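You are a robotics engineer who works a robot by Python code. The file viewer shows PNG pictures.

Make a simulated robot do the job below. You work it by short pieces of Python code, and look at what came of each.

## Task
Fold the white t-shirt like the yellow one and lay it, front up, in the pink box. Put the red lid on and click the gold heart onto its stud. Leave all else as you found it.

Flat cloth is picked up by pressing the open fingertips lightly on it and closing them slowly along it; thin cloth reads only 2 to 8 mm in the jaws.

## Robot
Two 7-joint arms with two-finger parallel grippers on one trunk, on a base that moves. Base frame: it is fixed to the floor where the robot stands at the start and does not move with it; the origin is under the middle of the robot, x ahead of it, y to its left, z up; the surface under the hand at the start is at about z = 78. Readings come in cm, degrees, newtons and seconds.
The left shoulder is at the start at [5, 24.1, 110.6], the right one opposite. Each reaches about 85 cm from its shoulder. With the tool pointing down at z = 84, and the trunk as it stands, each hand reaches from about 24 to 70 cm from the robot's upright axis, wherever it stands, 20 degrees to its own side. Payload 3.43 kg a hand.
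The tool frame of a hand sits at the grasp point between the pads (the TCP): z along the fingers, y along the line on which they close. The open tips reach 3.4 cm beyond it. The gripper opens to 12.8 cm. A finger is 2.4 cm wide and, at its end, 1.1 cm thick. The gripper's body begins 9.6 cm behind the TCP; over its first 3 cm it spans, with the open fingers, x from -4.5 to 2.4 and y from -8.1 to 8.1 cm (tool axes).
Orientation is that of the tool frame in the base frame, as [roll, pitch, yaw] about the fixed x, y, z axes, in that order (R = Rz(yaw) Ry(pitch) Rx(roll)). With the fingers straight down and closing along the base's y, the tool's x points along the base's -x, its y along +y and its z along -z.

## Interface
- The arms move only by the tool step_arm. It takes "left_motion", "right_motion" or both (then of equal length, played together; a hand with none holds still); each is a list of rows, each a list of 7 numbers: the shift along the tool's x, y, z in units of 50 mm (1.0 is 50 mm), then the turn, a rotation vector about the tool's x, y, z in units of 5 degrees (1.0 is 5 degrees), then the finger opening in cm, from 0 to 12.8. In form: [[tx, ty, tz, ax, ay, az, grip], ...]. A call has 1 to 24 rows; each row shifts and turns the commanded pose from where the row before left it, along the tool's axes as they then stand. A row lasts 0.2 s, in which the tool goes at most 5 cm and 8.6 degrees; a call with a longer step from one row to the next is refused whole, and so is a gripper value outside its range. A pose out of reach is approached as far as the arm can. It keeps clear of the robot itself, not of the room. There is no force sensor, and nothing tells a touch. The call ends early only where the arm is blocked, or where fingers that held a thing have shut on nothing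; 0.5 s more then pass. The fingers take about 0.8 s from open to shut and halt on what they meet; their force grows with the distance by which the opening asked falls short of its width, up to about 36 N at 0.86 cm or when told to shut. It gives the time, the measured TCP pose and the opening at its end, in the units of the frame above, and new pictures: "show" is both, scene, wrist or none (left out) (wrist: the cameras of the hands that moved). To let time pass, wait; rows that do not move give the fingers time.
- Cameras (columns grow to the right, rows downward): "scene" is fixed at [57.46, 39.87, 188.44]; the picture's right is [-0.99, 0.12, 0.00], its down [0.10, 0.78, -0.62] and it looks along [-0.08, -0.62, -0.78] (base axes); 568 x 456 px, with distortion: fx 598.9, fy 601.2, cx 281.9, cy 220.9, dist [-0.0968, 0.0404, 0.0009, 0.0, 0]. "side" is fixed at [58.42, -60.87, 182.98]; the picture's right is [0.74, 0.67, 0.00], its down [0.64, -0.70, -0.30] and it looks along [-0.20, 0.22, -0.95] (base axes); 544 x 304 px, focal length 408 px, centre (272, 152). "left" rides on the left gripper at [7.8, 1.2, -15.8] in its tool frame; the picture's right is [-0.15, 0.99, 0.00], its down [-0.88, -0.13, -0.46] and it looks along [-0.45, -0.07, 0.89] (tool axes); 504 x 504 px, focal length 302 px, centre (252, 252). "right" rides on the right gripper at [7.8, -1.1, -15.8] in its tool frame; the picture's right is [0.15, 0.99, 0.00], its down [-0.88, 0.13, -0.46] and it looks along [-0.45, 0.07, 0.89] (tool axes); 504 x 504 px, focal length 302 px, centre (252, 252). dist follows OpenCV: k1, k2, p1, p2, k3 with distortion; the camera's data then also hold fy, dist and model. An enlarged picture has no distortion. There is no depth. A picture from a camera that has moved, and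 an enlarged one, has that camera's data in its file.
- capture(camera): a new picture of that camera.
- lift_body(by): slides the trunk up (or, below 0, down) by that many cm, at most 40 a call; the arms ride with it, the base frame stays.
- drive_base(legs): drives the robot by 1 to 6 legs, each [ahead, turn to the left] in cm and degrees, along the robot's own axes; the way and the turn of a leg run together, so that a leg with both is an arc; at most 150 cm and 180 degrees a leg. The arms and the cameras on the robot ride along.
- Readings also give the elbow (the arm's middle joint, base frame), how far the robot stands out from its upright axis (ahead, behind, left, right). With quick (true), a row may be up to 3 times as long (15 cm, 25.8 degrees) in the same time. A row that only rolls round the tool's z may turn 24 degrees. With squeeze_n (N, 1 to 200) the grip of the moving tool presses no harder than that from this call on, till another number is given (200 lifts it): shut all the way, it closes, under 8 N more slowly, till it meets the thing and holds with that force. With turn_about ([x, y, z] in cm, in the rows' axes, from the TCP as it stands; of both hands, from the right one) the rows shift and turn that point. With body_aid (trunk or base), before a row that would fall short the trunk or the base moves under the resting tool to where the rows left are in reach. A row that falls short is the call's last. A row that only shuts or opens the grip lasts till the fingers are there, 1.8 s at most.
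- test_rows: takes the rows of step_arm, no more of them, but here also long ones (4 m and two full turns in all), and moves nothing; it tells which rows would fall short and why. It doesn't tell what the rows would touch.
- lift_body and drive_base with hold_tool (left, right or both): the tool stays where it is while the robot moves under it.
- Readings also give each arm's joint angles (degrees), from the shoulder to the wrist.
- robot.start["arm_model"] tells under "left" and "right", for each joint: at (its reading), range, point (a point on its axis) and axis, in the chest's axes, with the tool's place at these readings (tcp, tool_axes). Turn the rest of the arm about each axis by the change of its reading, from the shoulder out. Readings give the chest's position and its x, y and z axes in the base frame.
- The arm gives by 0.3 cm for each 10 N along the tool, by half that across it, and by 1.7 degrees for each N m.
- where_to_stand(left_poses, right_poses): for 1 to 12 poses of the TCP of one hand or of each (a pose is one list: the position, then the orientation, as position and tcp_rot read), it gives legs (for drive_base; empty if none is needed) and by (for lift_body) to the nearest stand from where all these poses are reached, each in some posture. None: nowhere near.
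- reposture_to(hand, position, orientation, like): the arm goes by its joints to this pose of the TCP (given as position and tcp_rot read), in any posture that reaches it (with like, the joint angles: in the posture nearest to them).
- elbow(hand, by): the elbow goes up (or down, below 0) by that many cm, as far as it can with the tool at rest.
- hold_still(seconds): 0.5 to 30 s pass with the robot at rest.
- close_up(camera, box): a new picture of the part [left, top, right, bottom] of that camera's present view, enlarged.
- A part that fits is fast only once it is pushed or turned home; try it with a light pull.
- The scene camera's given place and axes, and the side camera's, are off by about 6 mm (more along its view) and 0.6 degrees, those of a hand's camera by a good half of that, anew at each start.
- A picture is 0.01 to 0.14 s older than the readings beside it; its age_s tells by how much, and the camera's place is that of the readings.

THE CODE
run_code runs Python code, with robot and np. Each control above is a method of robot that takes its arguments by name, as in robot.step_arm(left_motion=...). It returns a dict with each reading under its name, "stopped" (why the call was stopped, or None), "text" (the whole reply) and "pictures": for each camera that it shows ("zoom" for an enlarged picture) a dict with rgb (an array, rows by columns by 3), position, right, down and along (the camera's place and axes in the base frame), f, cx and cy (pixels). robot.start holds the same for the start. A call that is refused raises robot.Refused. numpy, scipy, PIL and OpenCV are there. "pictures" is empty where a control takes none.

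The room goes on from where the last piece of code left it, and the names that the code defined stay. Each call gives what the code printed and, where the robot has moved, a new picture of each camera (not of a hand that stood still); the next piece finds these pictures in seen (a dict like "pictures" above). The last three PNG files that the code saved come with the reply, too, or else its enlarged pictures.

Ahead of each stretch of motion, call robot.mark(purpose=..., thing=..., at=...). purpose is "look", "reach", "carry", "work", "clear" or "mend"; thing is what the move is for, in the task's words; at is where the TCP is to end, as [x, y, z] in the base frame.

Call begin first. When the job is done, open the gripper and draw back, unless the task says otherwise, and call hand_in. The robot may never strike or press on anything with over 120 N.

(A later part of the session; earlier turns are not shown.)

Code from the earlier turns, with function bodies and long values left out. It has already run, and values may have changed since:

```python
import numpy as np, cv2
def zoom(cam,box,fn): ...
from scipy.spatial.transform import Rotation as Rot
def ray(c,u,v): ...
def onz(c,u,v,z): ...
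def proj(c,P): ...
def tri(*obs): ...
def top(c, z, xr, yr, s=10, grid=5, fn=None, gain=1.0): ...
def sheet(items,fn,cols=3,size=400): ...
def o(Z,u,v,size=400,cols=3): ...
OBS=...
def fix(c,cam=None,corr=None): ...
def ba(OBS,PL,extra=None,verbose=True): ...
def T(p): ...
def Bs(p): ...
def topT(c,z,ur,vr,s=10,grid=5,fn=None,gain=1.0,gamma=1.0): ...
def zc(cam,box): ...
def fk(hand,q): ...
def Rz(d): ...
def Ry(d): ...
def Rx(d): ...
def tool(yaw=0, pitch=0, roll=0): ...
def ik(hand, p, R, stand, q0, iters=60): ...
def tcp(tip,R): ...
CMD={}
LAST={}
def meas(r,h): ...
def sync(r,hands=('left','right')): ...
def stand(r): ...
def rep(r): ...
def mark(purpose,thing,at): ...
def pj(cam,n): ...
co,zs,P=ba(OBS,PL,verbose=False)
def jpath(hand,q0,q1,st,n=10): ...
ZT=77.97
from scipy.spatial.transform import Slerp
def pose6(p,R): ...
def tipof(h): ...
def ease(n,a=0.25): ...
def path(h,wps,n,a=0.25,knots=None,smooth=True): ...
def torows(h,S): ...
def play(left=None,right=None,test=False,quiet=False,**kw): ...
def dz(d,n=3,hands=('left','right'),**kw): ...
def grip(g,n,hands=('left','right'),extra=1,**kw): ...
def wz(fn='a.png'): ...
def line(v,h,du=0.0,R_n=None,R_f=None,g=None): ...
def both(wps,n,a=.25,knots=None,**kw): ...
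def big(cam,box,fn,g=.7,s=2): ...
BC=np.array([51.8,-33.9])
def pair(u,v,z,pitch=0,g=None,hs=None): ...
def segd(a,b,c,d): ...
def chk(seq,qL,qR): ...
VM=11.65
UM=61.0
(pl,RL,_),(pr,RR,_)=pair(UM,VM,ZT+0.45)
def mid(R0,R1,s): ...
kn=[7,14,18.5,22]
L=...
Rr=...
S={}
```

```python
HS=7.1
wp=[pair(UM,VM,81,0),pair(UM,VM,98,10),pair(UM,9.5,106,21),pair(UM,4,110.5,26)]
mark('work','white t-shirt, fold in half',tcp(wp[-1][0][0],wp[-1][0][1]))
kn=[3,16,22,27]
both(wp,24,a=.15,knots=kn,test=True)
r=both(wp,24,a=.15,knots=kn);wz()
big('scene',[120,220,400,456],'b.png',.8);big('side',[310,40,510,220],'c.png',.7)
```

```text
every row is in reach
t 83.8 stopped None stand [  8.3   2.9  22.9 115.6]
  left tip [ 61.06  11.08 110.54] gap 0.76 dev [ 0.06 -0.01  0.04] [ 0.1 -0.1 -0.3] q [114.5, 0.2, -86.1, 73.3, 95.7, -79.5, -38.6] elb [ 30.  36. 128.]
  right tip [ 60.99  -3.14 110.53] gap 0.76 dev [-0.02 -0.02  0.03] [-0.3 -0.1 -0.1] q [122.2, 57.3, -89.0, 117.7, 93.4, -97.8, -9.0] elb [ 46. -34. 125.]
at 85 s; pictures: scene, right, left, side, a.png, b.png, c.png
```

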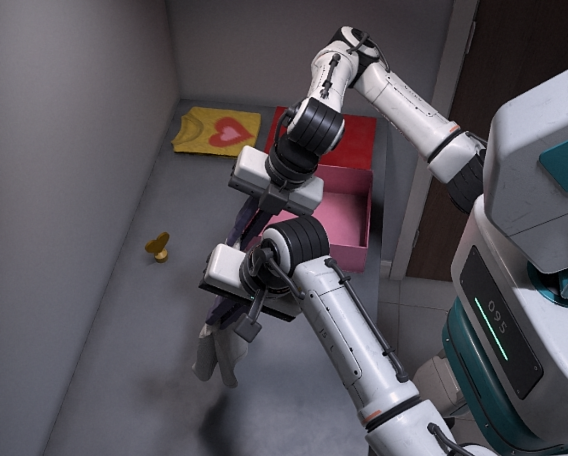

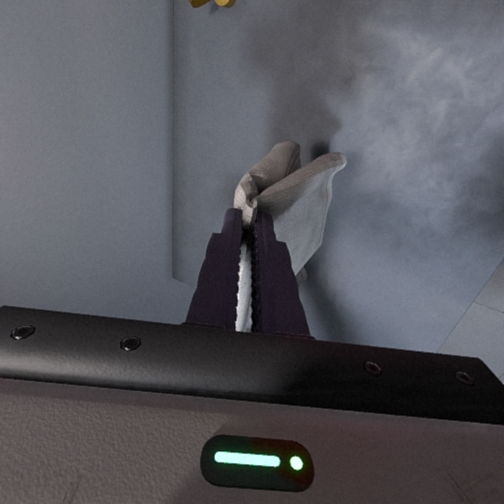

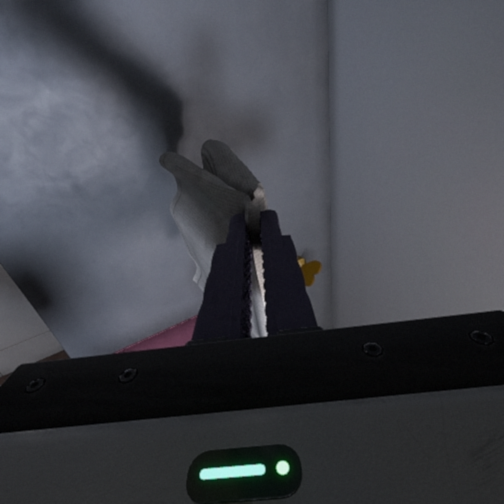

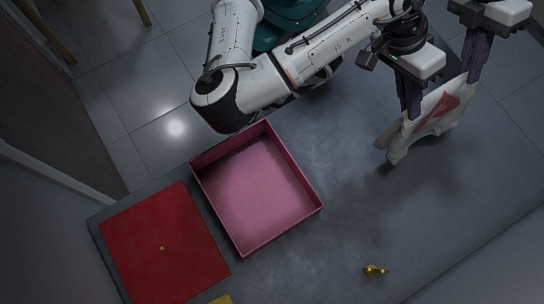

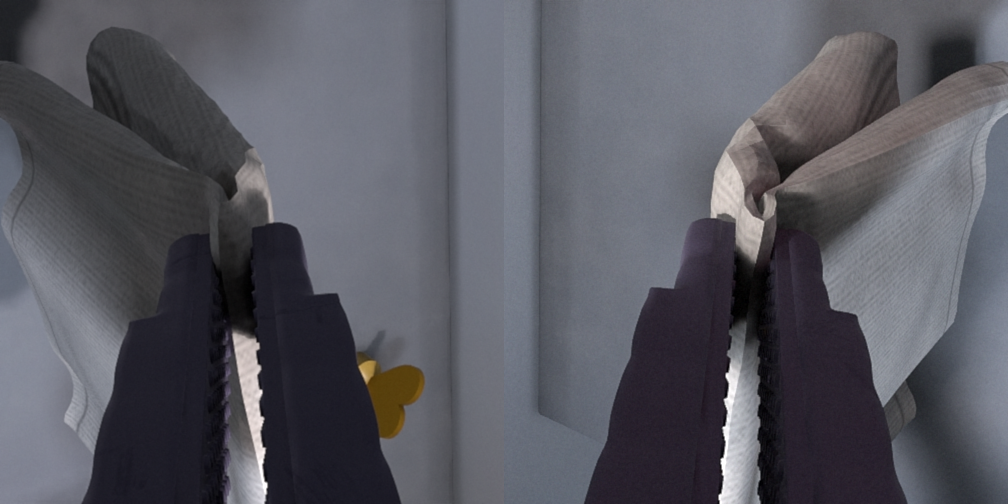

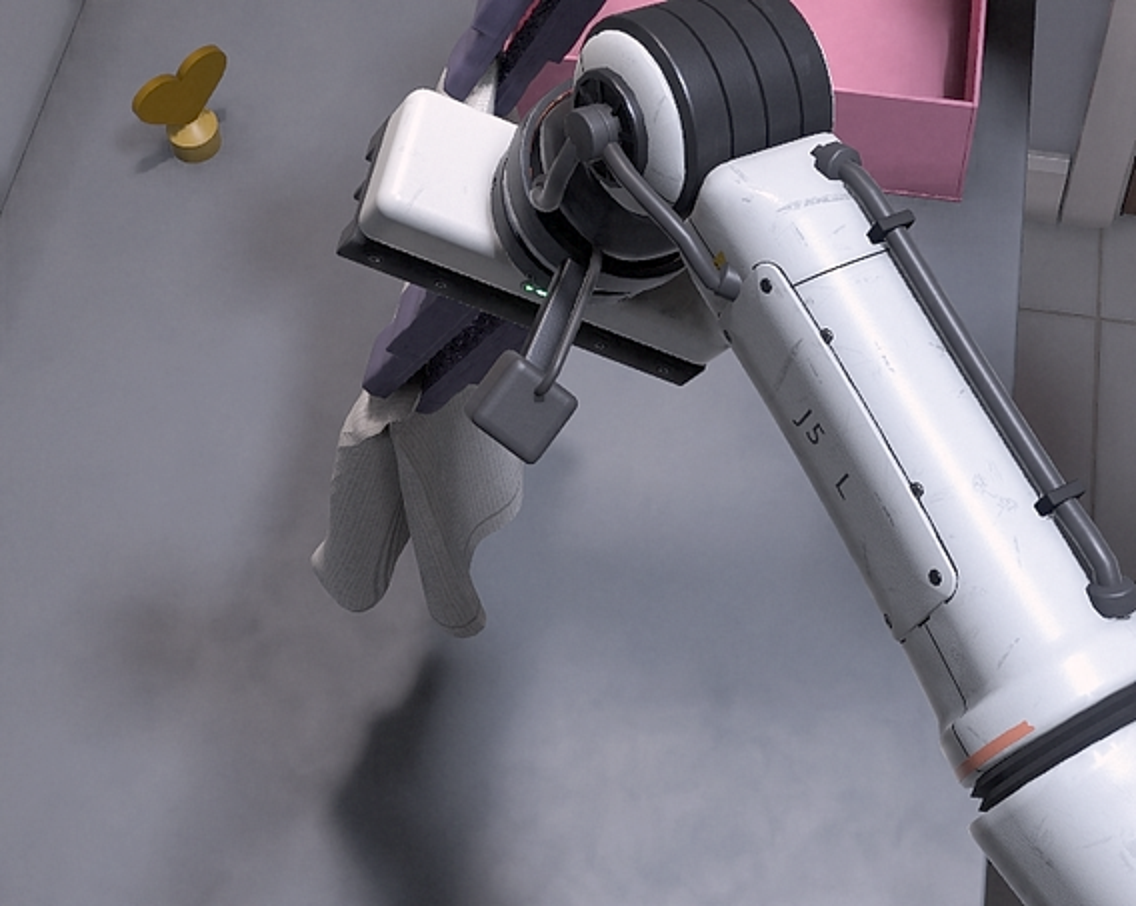

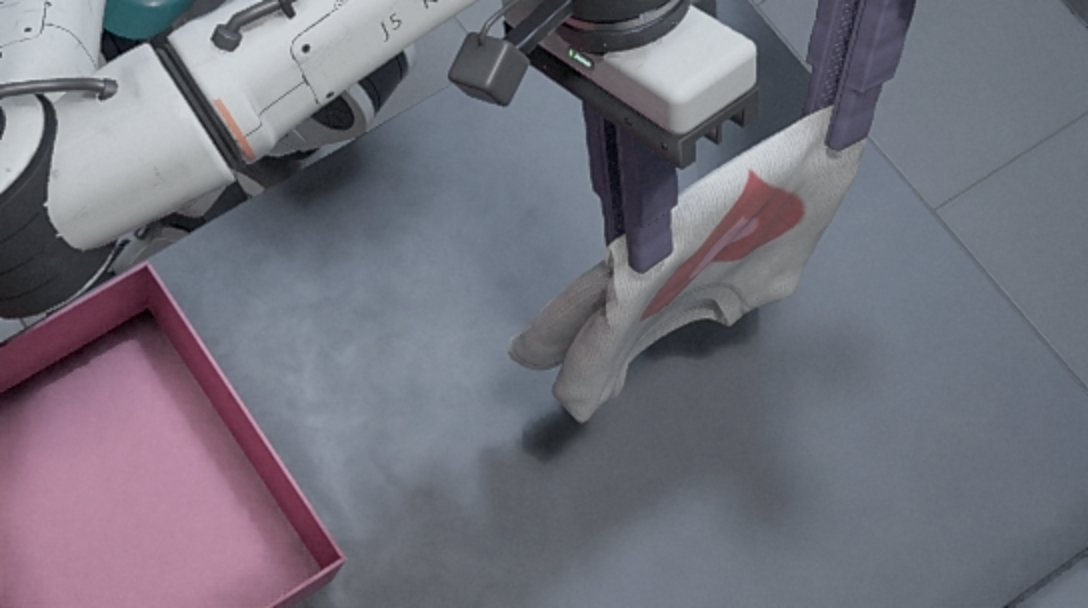

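```python
sc=zc('scene',[120,220,400,456]);sd=zc('side',[310,40,510,220]);cl=fix(seen['left'],'left');cr=fix(seen['right'],'right')
for n_,ob in dict(hemL=((sc,466/2,636/2),(cl,166,152)),colL=((sc,360/2,610/2),(cl,210,140)),hemR=((sd,510/2,352/2),(cr,342,153)),colR=((sd,560/2,398/2),(cr,289,142))).items():
    p,e=tri(*ob);print(n_,T(p).round(1),e)
big('left',[140,120,330,310],'a.png',.55);big('right',[200,120,390,310],'b.png',.65)
```

```text
hemL [59.7 13.2 91.2] [0.05, 0.05]
colL [64.1 13.9 94.2] [0.1, 0.1]
hemR [59.3 -5.3 91.4] [0.01, 0.01]
colR [64.3 -6.  95.6] [0.08, 0.08]
at 85 s; pictures: a.png, b.png
```

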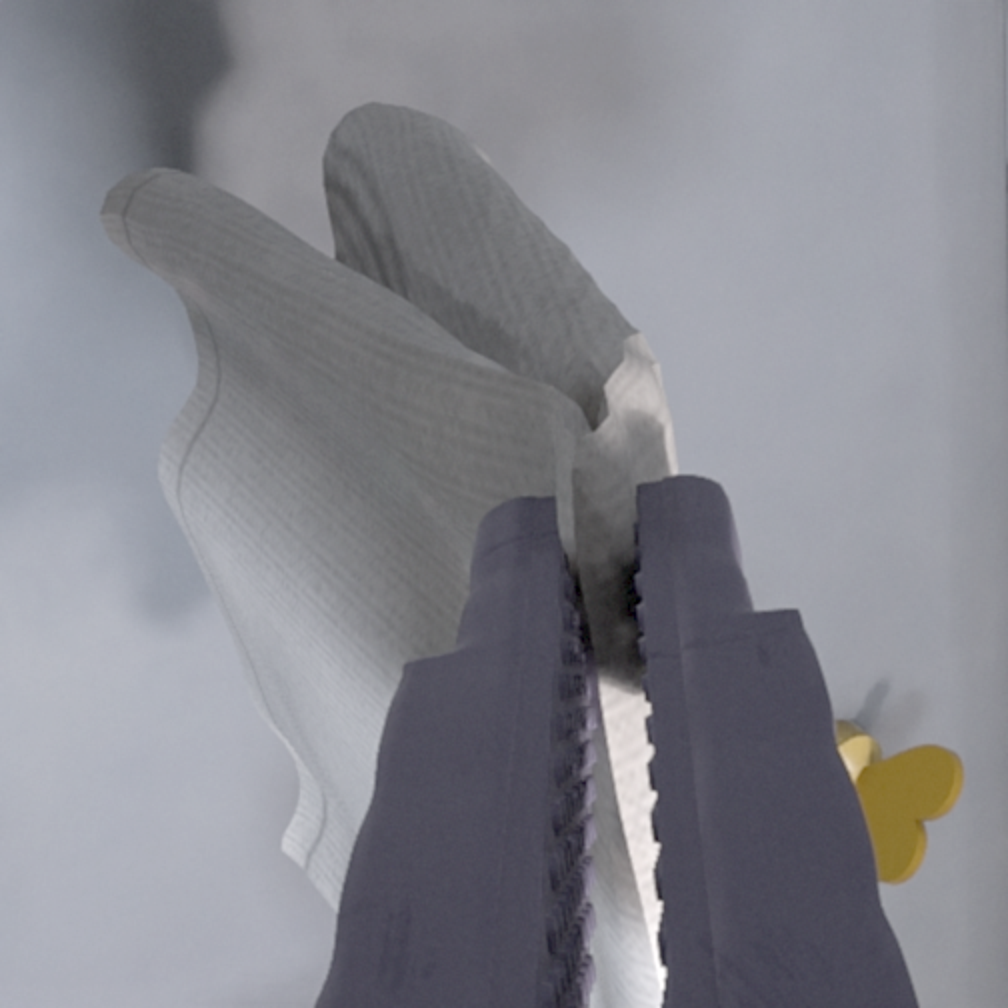

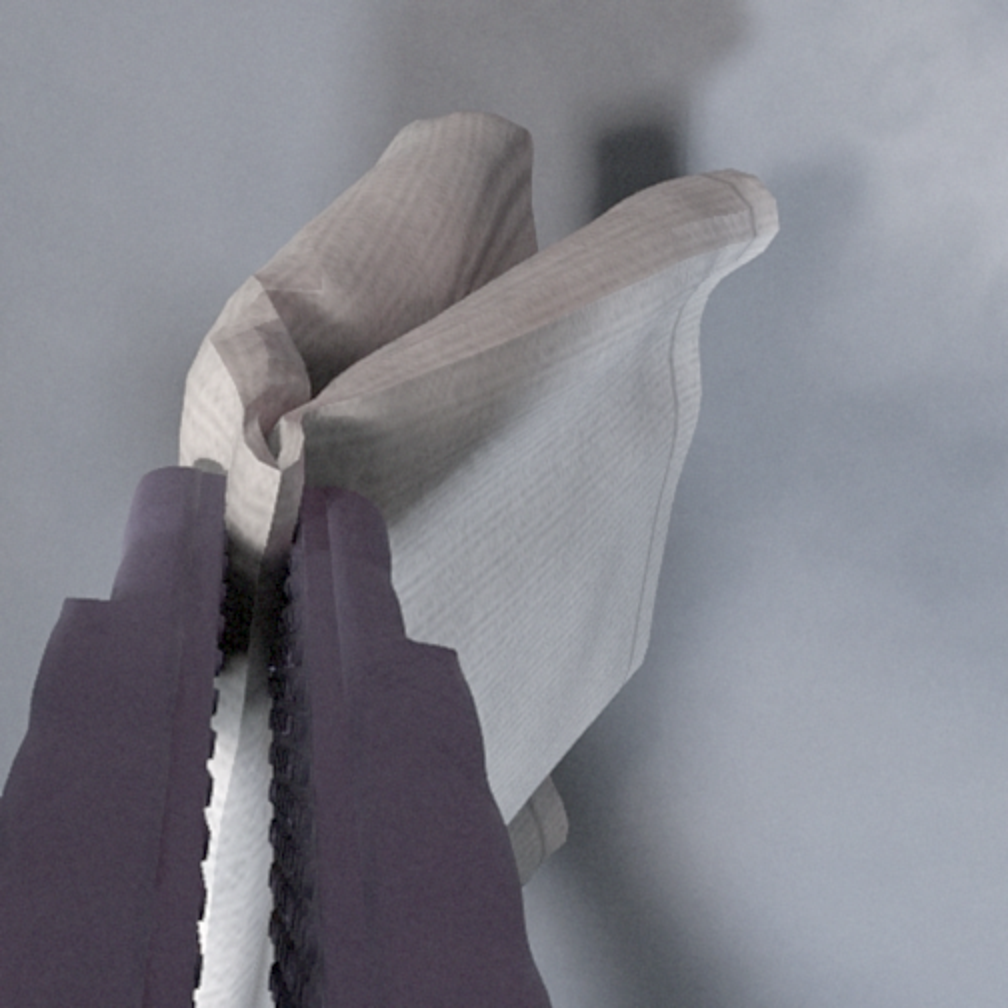

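```python
def toolpt(c,h,u,v,x=1.2):
    p,R=meas(LAST['r'],h);o_,d=ray(c,u,v);o_=R.T@(T(o_)-p);d=R.T@T(d);return o_+d*(x-o_[0])/d[0]
for uv in [(276,212),(281,235),(291,236),(302,275),(315,326),(230,216),(224,244),(216,245),(194,341)]: print(uv,toolpt(cl,'left',*uv).round(2))
r=LAST['r']
for H2 in (-25,-29):
  seq=[('top',pair(UM,4,110.5,26),H2),('over',pair(65,-15,110,34),H2),('over',pair(69.5,BC[1],109,40),H2),('down',pair(68.5,BC[1],103,40),H2),('a',pair(62,BC[1],100,36),H2),('b',pair(55,BC[1],94.5,28),H2),('c',pair(49.5,BC[1],87.5,18),H2),('d',pair(46,BC[1],82.5,9),H2),('end',pair(43.2,BC[1],79.6,0),H2)]
  chk(seq,r['left_joint angles'],r['right_joint angles'])
```

```text
(276, 212) [1.2  1.35 2.51]
(281, 235) [ 1.2   1.37 -1.11]
(291, 236) [ 1.2   1.86 -1.4 ]
(302, 275) [ 1.2   1.87 -5.28]
(315, 326) [ 1.2   1.83 -8.34]
(230, 216) [ 1.2  -1.65  2.97]
(224, 244) [ 1.2  -1.68 -1.28]
(216, 245) [ 1.2  -2.12 -1.28]
(194, 341) [ 1.2  -2.05 -8.4 ]
top -25 L [125.  64. -91. 121.  94. -99. -11.] 0.0 R [114.  -6. -84.  69.  94. -81. -39.] 0.0 d 19.8 elbR [ 30. -28. 128.] elbL [ 46.  42. 124.]
over -25 L [120.  30. -97. 100.  83. -90.   2.] 0.0 R [105.  18. -82.  76.  87. -74. -56.] 0.0 d 19.8 elbR [ 26. -40. 124.] elbL [ 51.  25. 129.]
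over -25 L [109.  -7. -94.  51.  70. -85. -10.] 0.0 R [ 97.  25. -74.  53.  88. -69. -89.] 0.0 d 19.8 elbR [ 24. -43. 120.] elbL [ 47.   5. 125.]
down -25 L [102.  -5. -94.  59.  64. -84.  -3.] 0.0 R [ 90.  29. -72.  62.  83. -65. -86.] 0.0 d 19.8 elbR [ 22. -45. 116.] elbL [ 48.   6. 122.]
a -25 L [102.  -4. -95.  69.  67. -87.   7.] 0.0 R [ 86.  40. -72.  79.  82. -68. -79.] 0.0 d 19.8 elbR [ 17. -48. 114.] elbL [ 48.   6. 122.]
b -25 L [ 99.  -5. -97.  76.  72. -87.  16.] 0.0 R [ 82.  48. -74.  90.  83. -72. -75.] 0.0 d 19.8 elbR [ 13. -50. 113.] elbL [ 48.   5. 120.]
c -25 L [ 92.  -6. -97.  77.  74. -84.  19.] 0.0 R [ 78.  50. -78.  93.  83. -74. -75.] 0.0 d 19.8 elbR [ 12. -50. 112.] elbL [ 48.   5. 116.]
d -25 L [ 84.  -6. -95.  75.  75. -81.  17.] 0.0 R [ 75.  49. -81.  90.  84. -78. -75.] 0.0 d 19.8 elbR [ 12. -50. 110.] elbL [ 48.   5. 112.]
end -25 L [ 78.  -5. -92.  72.  78. -79.  13.] 0.0 R [ 75.  46. -85.  86.  86. -82. -76.] 0.0 d 19.8 elbR [ 14. -49. 110.] elbL [ 48.   6. 109.]
top -29 L [ 126.   70.  -89.  124.   95. -102.  -10.] 0.0 R [114. -11. -83.  63.  95. -80. -42.] 0.0 d 19.8 elbR [ 29. -27. 128.] elbL [ 47.  42. 123.]
over -29 L [121.  35. -98. 104.  83. -92.   4.] 0.0 R [105.  12. -81.  71.  88. -74. -59.] 0.0 d 19.8 elbR [ 25. -39. 124.] elbL [ 52.  25. 129.]
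over -29 L [110.   0. -96.  58.  71. -86.  -6.] 0.0 R [ 98.  16. -72.  44.  88. -69. -94.] 0.0 d 19.8 elbR [ 24. -41. 120.] elbL [ 49.   6. 126.]
down -29 L [104.   2. -96.  65.  65. -85.   1.] 0.0 R [ 90.  21. -71.  55.  83. -65. -90.] 0.0 d 19.8 elbR [ 22. -43. 116.] elbL [ 50.   6. 123.]
a -29 L [104.   1. -97.  75.  69. -88.  11.] 0.0 R [ 86.  33. -71.  73.  82. -68. -82.] 0.0 d 19.8 elbR [ 17. -47. 114.] elbL [ 50.   6. 123.]
b -29 L [101.  -0. -98.  81.  74. -87.  19.] 0.0 R [ 82.  41. -74.  85.  83. -72. -78.] 0.0 d 19.8 elbR [ 13. -49. 113.] elbL [ 50.   5. 121.]
c -29 L [ 93.  -1. -98.  82.  75. -84.  23.] 0.0 R [ 79.  44. -78.  88.  83. -75. -77.] 0.0 d 19.8 elbR [ 12. -49. 111.] elbL [ 50.   4. 117.]
d -29 L [ 85.  -0. -96.  80.  75. -81.  21.] 0.0 R [ 77.  42. -82.  86.  84. -78. -77.] 0.0 d 19.8 elbR [ 12. -49. 110.] elbL [ 50.   5. 113.]
end -29 L [ 79.   0. -93.  77.  78. -79.  17.] 0.0 R [ 77.  39. -86.  81.  86. -83. -78.] 0.0 d 19.8 elbR [ 14. -48. 110.] elbL [ 50.   5. 110.]
at 85 s; pictures: none, as the robot has not moved
```

```python
w=pair(43.2,BC[1],79.6,0)[0]
mark('carry','white t-shirt, to the pink box',tcp(w[0],w[1]))
r=robot.drive_base(legs=[[0,-48]],hold_tool='both');rep(r);print(r['text'][:300])
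```

```text
t 91.9 stopped None stand [  8.3   2.9 -23.7 115.7]
  left tip [ 60.85  12.45 110.49] gap 0.76 dev [-0.15  1.32 -0.01] [-0.   0.2  1.3] q [124.4, 64.7, -89.9, 120.8, 94.3, -98.9, -11.4] elb [ 45.  43. 124.]
  right tip [ 61.08  -1.78 110.48] gap 0.76 dev [ 0.07  1.29 -0.03] [-0.1 -0.4  1.5] q [113.9, -5.7, -84.6, 69.6, 94.3, -79.9, -38.2] elb [ 31. -28. 128.]
t: 91.9
left_position: [60.61, -3.8, 113.53]
left_tcp_rot: [154.1, 5.4, 73.0]
left_finger_gap: 0.76
left_joint angles: [124.4, 64.7, -89.9, 120.8, 94.3, -98.9, -11.4]
left_elbow: [54.7, 29.1, 124.2]
right_position: [56.77, -18.24, 113.51]
right_tcp_rot: [-153.5, 5.3, -101.6]
right_finger_gap: 0.76
r
at 92 s; pictures: scene, right, left, side
```

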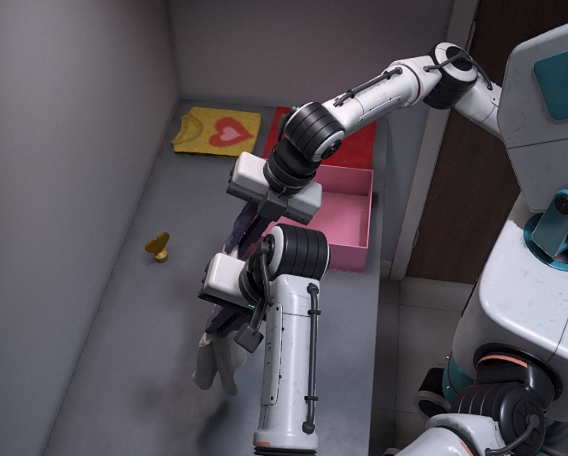

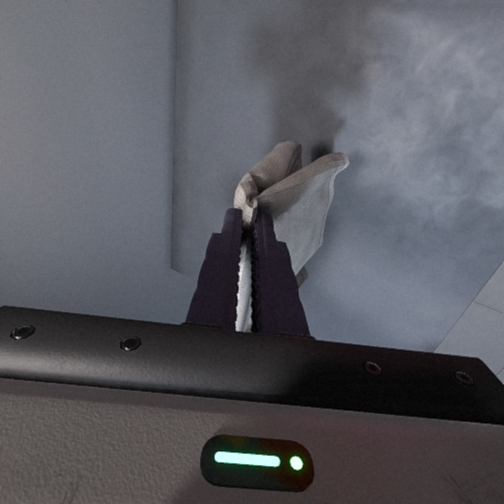

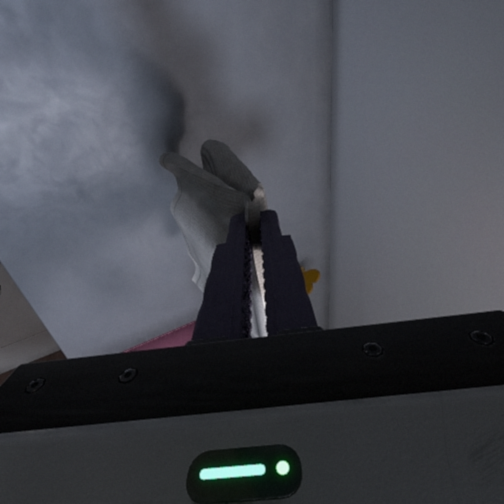

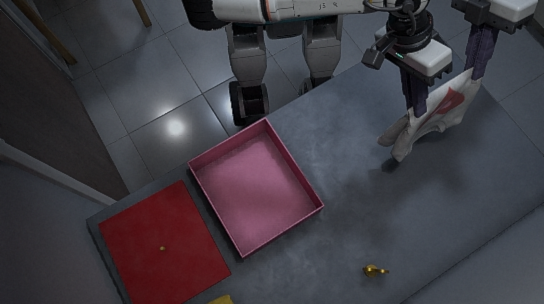

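```python
sync(r)
wp=[pair(65.5,-13,110.3,33),pair(69,-30,109.5,39),pair(69,BC[1],105,40)]
both(wp,22,a=.25,test=True)
r=both(wp,22,a=.25)
big('scene',[120,120,400,340],'b.png',.8);big('side',[170,110,400,304],'c.png',.7)
```

```text
every row is in reach
t 97.7 stopped None stand [  8.2   2.9 -23.7 115.6]
  left tip [ 69.   -26.87 104.99] gap 0.76 dev [ 0.   -0.06 -0.01] [-0.2  0.1  0.1] q [107.8, -8.0, -100.3, 53.6, 72.5, -80.3, -5.0] elb [ 47.   6. 125.]
  right tip [ 69.01 -41.03 104.99] gap 0.73 dev [ 0.02 -0.03 -0.  ] [ 0.1  0.2 -0. ] q [97.4, 31.1, -83.6, 60.8, 92.7, -61.8, -85.9] elb [ 22. -45. 119.]
at 98 s; pictures: scene, right, left, side, b.png, c.png
```

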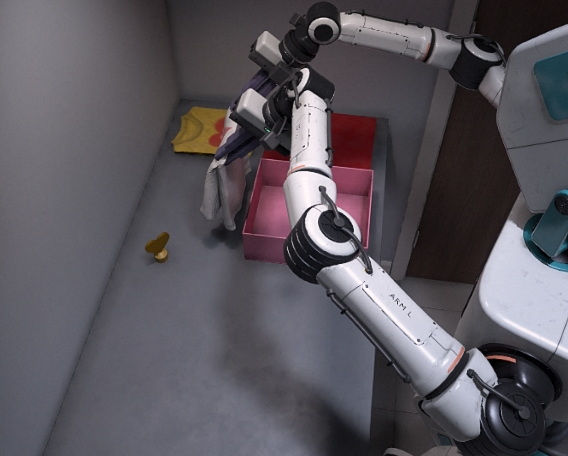

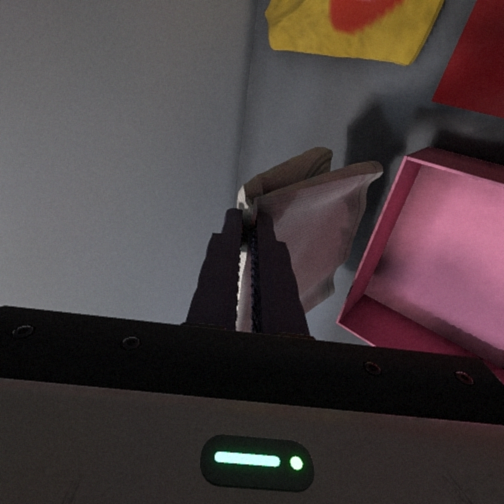

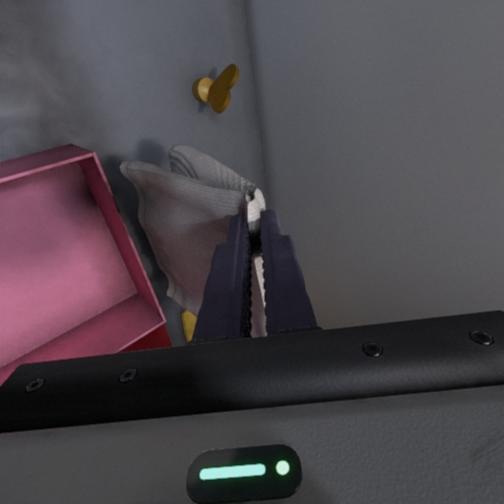

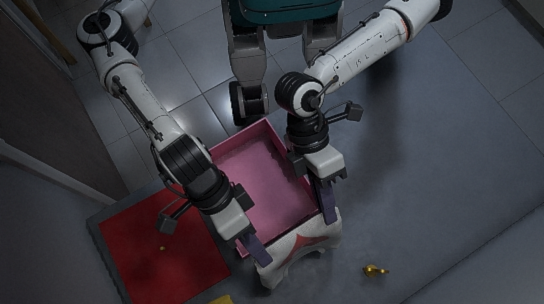

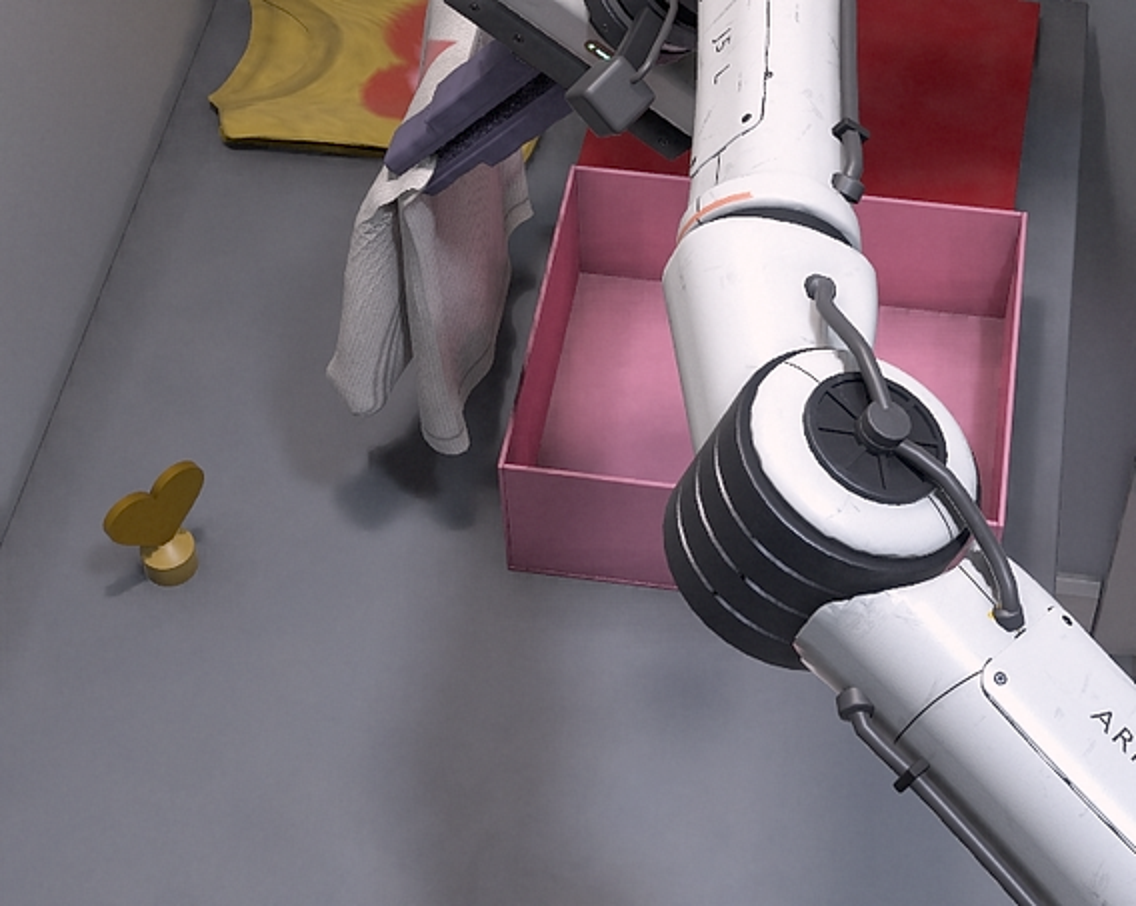

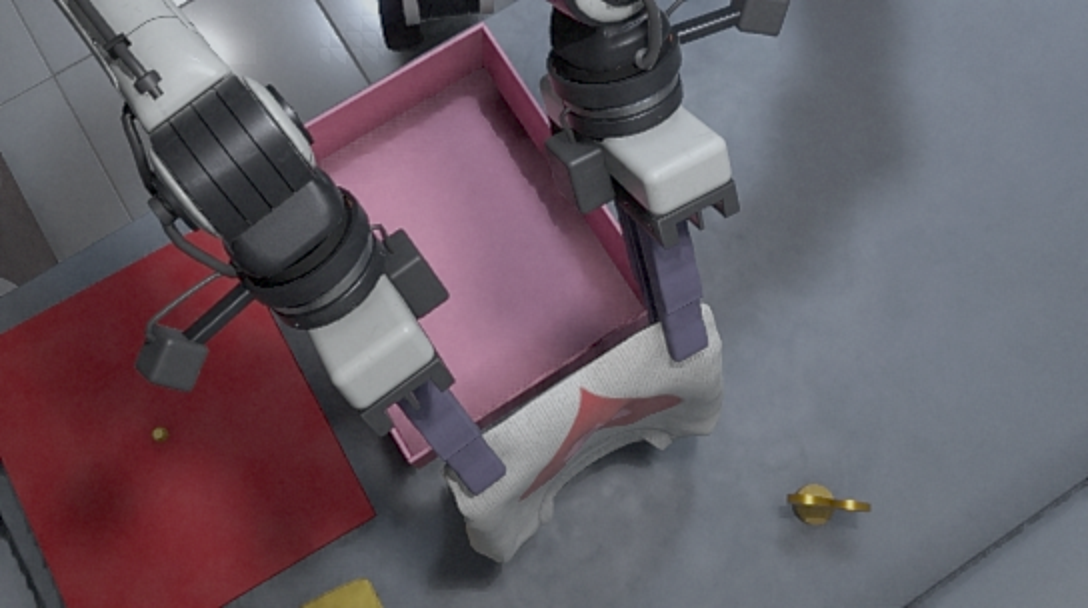

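```python
G2=sheet([('left',pj('left','boxFarL'),42),('left',pj('left','boxFarR'),42),('left',(216,90),42),('right',pj('right','boxFarL'),42),('right',pj('right','boxFarR'),42),('right',(370,175),42)],'a.png')
for i,(z,n) in enumerate(zip(G2,('boxFarL','boxFarR','hnotch','boxFarL','boxFarR'))): print(n,(proj(fix(z),P[n])+[400*(i%3),400*(i//3)]).round(0))
sc=zc('scene',[120,120,400,340]);cl=fix(seen['left'],'left');cr=fix(seen['right'],'right')
for n_,ob in dict(hemL=((sc,452/2,454/2),(cl,123,163)),hemR=((sc,531/2,212/2),(cr,380,165))).items():
    p,e=tri(*ob);print(n_,T(p).round(1),e)
```

```text
boxFarL [198. 200.]
boxFarR [599. 201.]
hnotch [1068.  193.]
boxFarL [201. 600.]
boxFarR [602. 599.]
hemL [ 68.  -24.8  85. ] [0.31, 0.31]
hemR [ 67.4 -43.   85.5] [0.2, 0.2]
at 98 s; pictures: a.png
```

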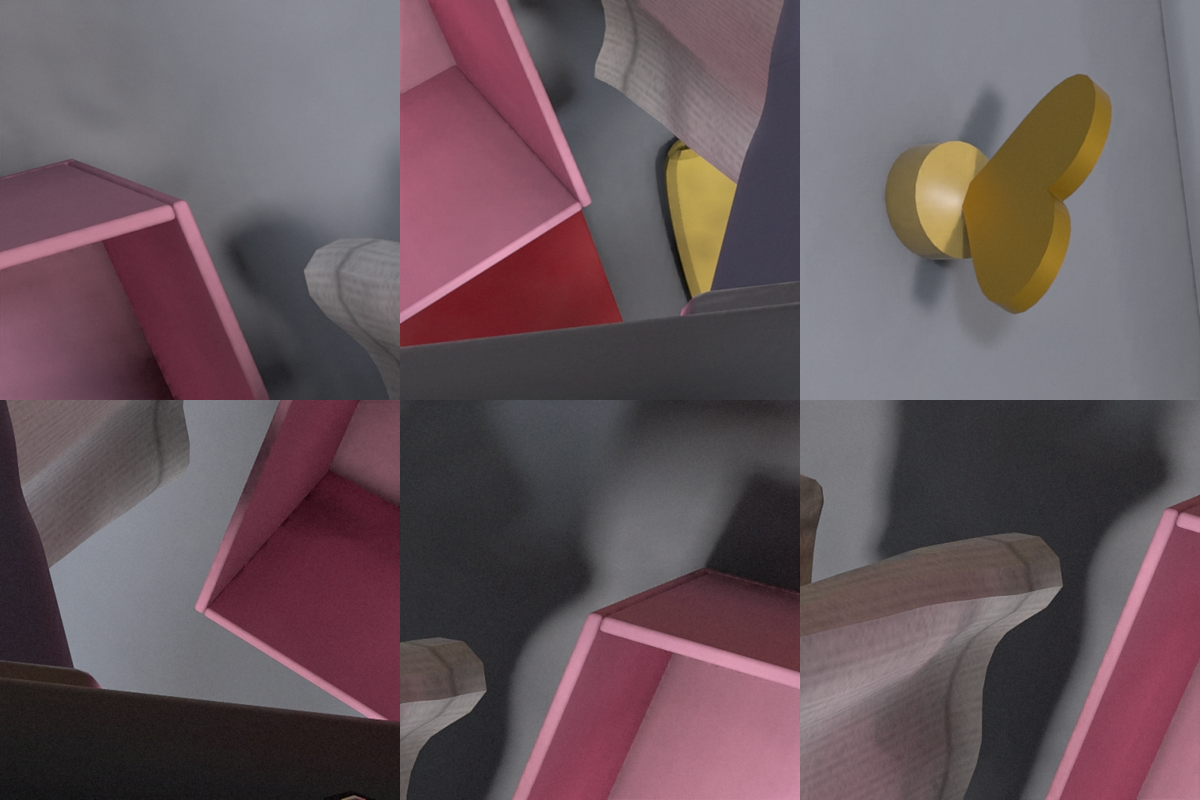

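```python
OBS['boxFarL']+= [o(G2,187,202),o(G2,195,609)];OBS['boxFarR']+=[o(G2,591,205),o(G2,592,613)];OBS['hnotch'].append(o(G2,1056,198))
vb=BC[1]
wp=[pair(67,vb,103,39),pair(61.5,vb,99.3,35),pair(54,vb,93,27)]
r=both(wp,13,a=.3)
big('scene',[190,120,410,300],'b.png',.8);big('side',[170,110,400,304],'c.png',.7)
```

```text
t 101.2 stopped None stand [  8.3   2.9 -23.7 115.6]
  left tip [ 53.95 -26.87  93.08] gap 0.76 dev [-0.05 -0.07  0.08] [-0.2  0.   0.2] q [99.9, -7.8, -99.2, 75.0, 74.5, -84.1, 16.9] elb [ 48.   5. 120.]
  right tip [ 53.95 -41.05  93.02] gap 0.73 dev [-0.04 -0.06  0.02] [0.3 0.  0.1] q [91.4, 52.5, -89.6, 93.0, 89.3, -63.9, -74.3] elb [ 13. -51. 116.]
at 102 s; pictures: scene, right, left, side, b.png, c.png
```

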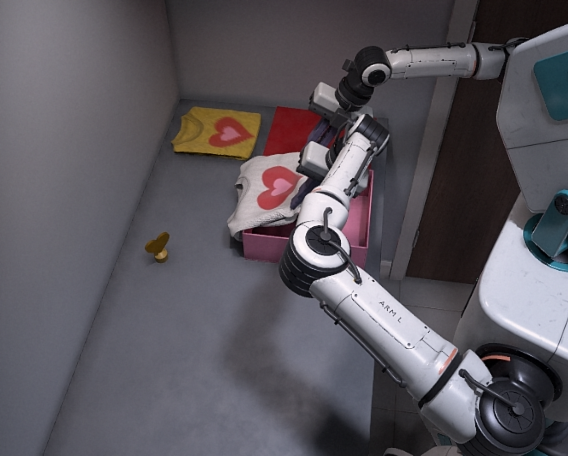

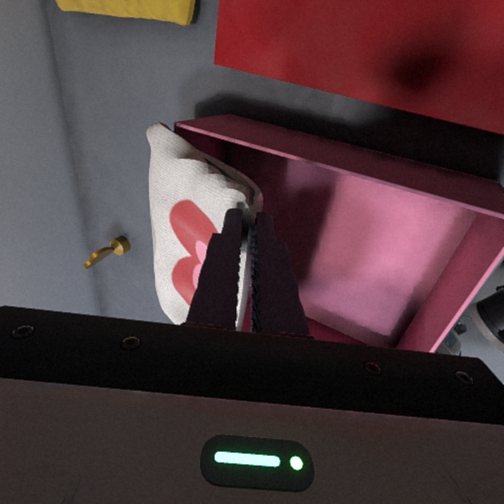

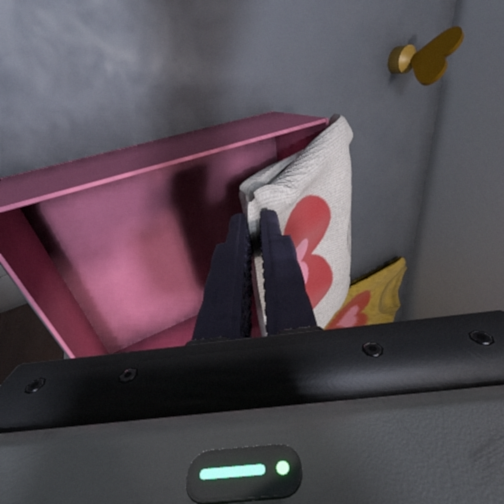

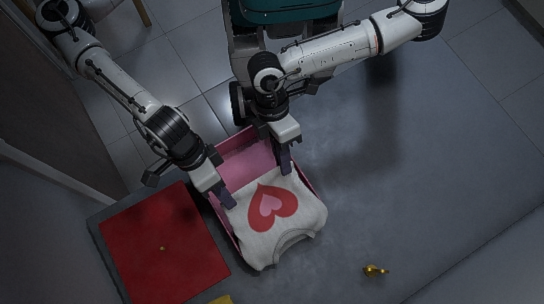

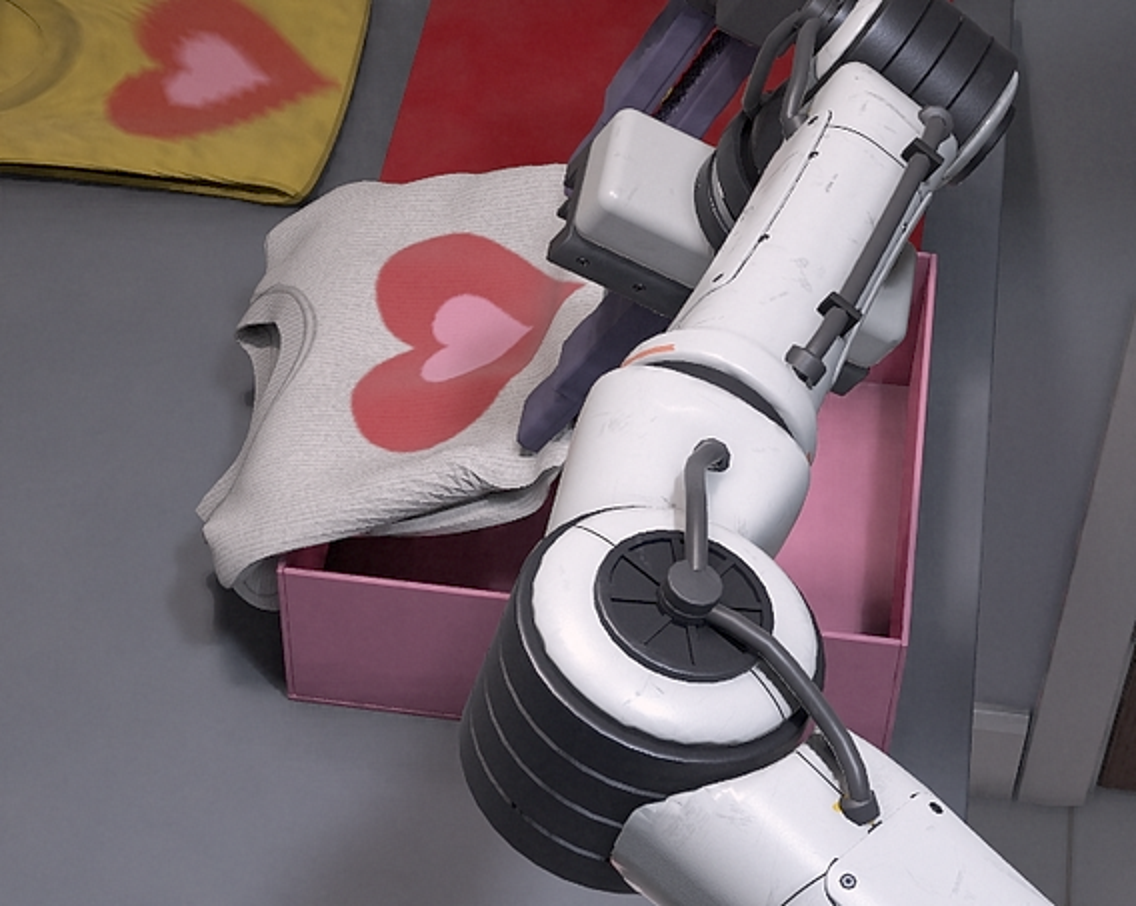

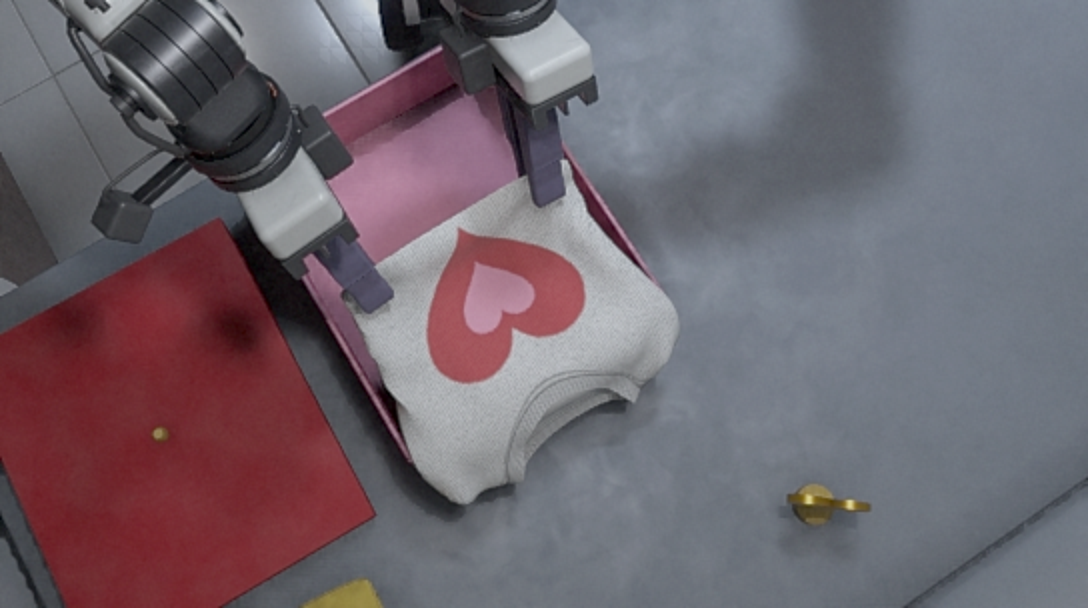

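```python
sc=zc('scene',[190,120,410,300]);sd=zc('side',[170,110,400,304]);cl=fix(seen['left'],'left');cr=fix(seen['right'],'right')
for n_,ob in dict(shL=((sc,228/2,586/2),(cl,341,116)),shR=((sd,455/2,500/2),(cr,150,126)),colR=((sd,520/2,482/2),(sc,236/2,325/2)),colL=((sd,637/2,402/2),(sc,198/2,510/2)),htip=((sd,459/2,228/2),(sc,584/2,285/2))).items():
    p,e=tri(*ob);print(n_,T(p).round(1),e)
big('left',[230,90,390,250],'a.png',.7);big('right',[120,90,280,250],'b.png',.65)
topT(sd,89,(45,78),(-52,-16),s=22,fn='c.png',gain=1.3)
```

```text
shL [ 67.5 -22.9  85.8] [0.2, 0.2]
shR [ 69.1 -43.8  86.5] [0.06, 0.06]
colR [ 70.4 -39.   84.2] [0.0, 0.0]
colL [ 70.1 -28.3  83.7] [0.06, 0.06]
htip [ 53.7 -33.8  95. ] [0.04, 0.04]
at 102 s; pictures: a.png, b.png, c.png
```

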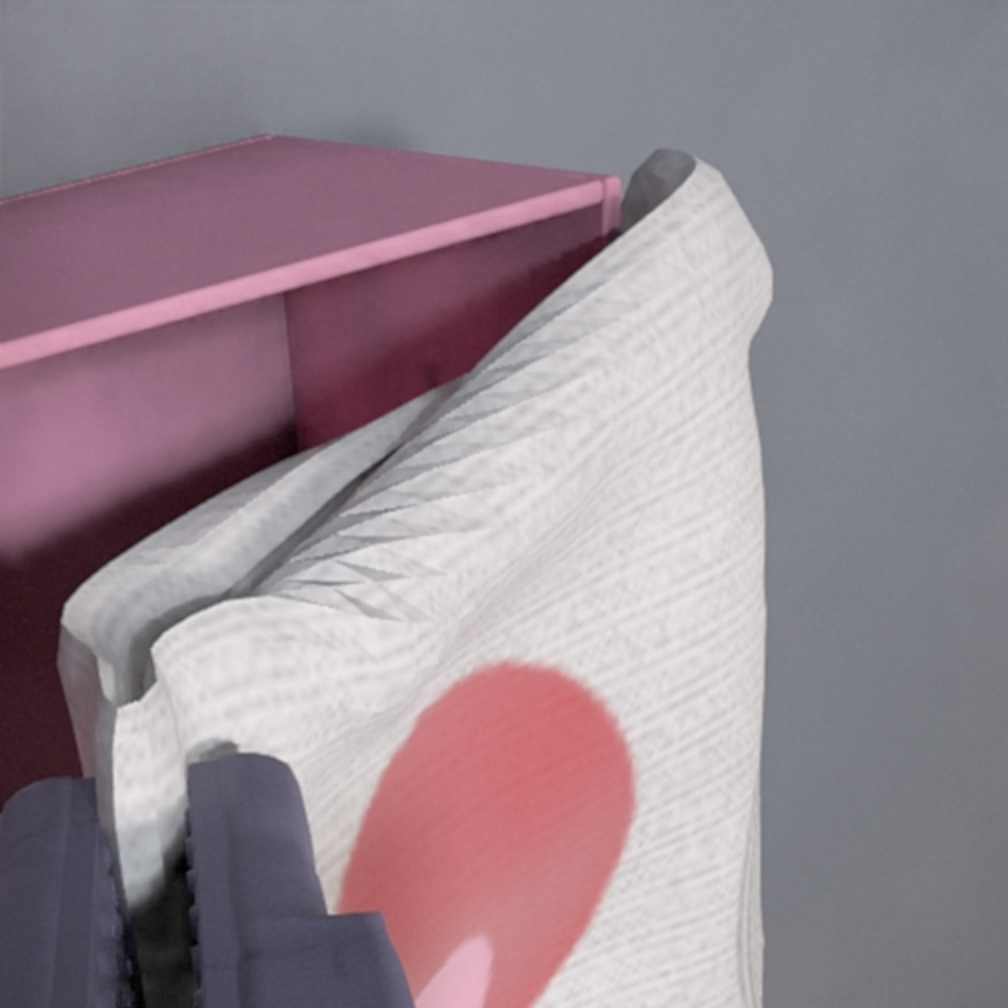

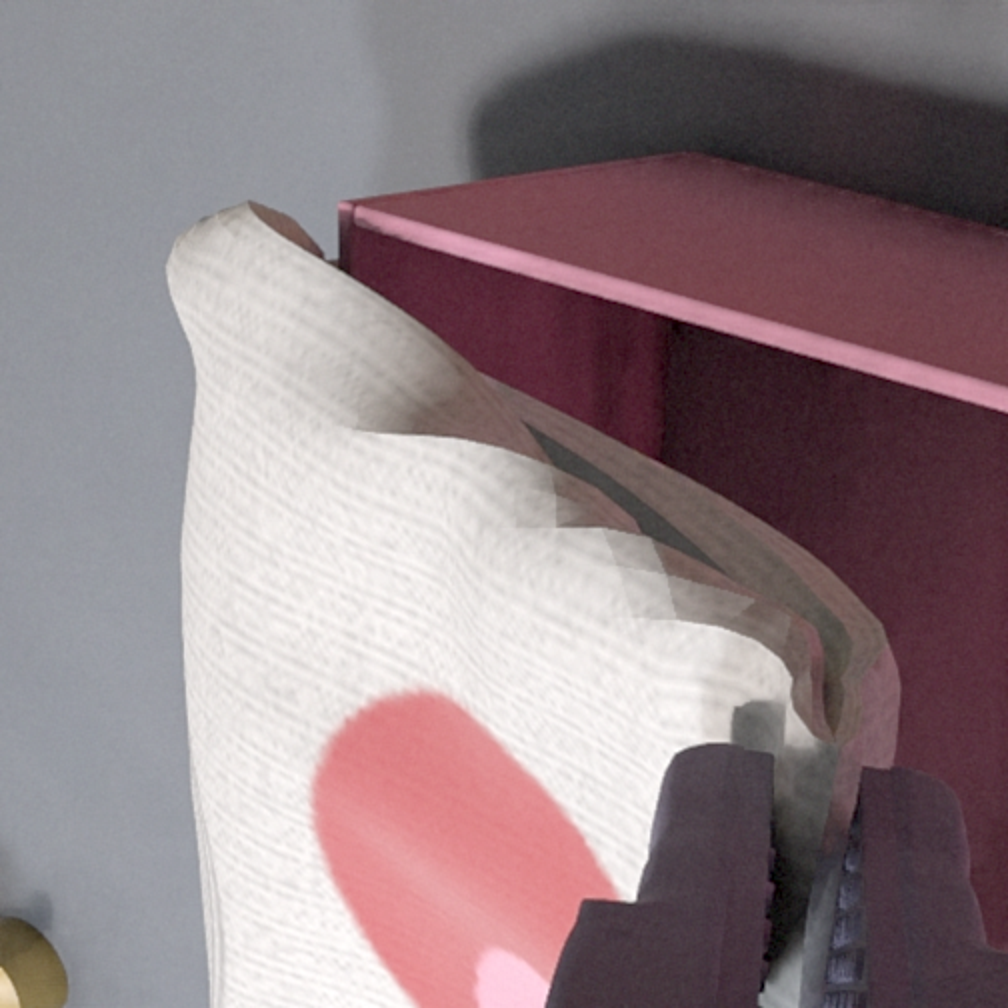

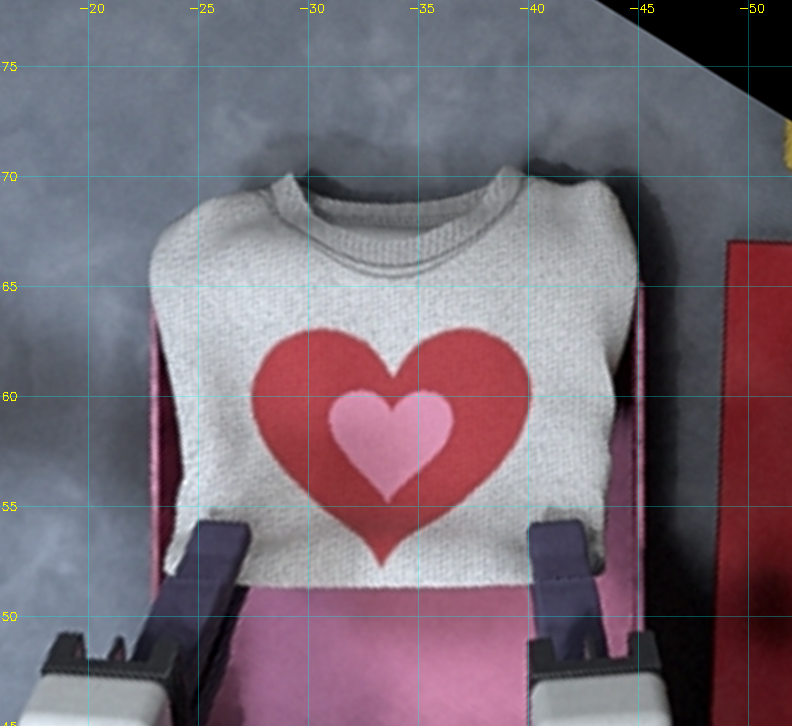

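```python
wp=[pair(49.5,vb,87.5,18),pair(46,vb,82.7,9),pair(43.2,vb,80.1,1)]
r=both(wp,15,a=.25)
big('scene',[190,120,410,300],'b.png',.8);sd=big('side',[170,110,400,304],'c.png',.7)
topT(sd,80,(35,72),(-52,-16),s=22,fn='a.png',gain=1.3)
```

```text
t 105.4 stopped None stand [  8.2   2.9 -23.7 115.9]
  left tip [ 43.18 -26.79  80.2 ] gap 0.73 dev [-0.02  0.01  0.1 ] [0.1 0.1 0.1] q [82.9, -7.8, -98.1, 71.1, 83.3, -75.6, 13.9] elb [ 48.   5. 112.]
  right tip [ 43.18 -41.01  80.15] gap 0.71 dev [-0.    0.    0.05] [-0.2  0.2  0. ] q [83.0, 49.1, -96.0, 88.5, 91.2, -76.3, -74.9] elb [ 14. -50. 113.]
at 105 s; pictures: scene, right, left, side, b.png, c.png, a.png
```

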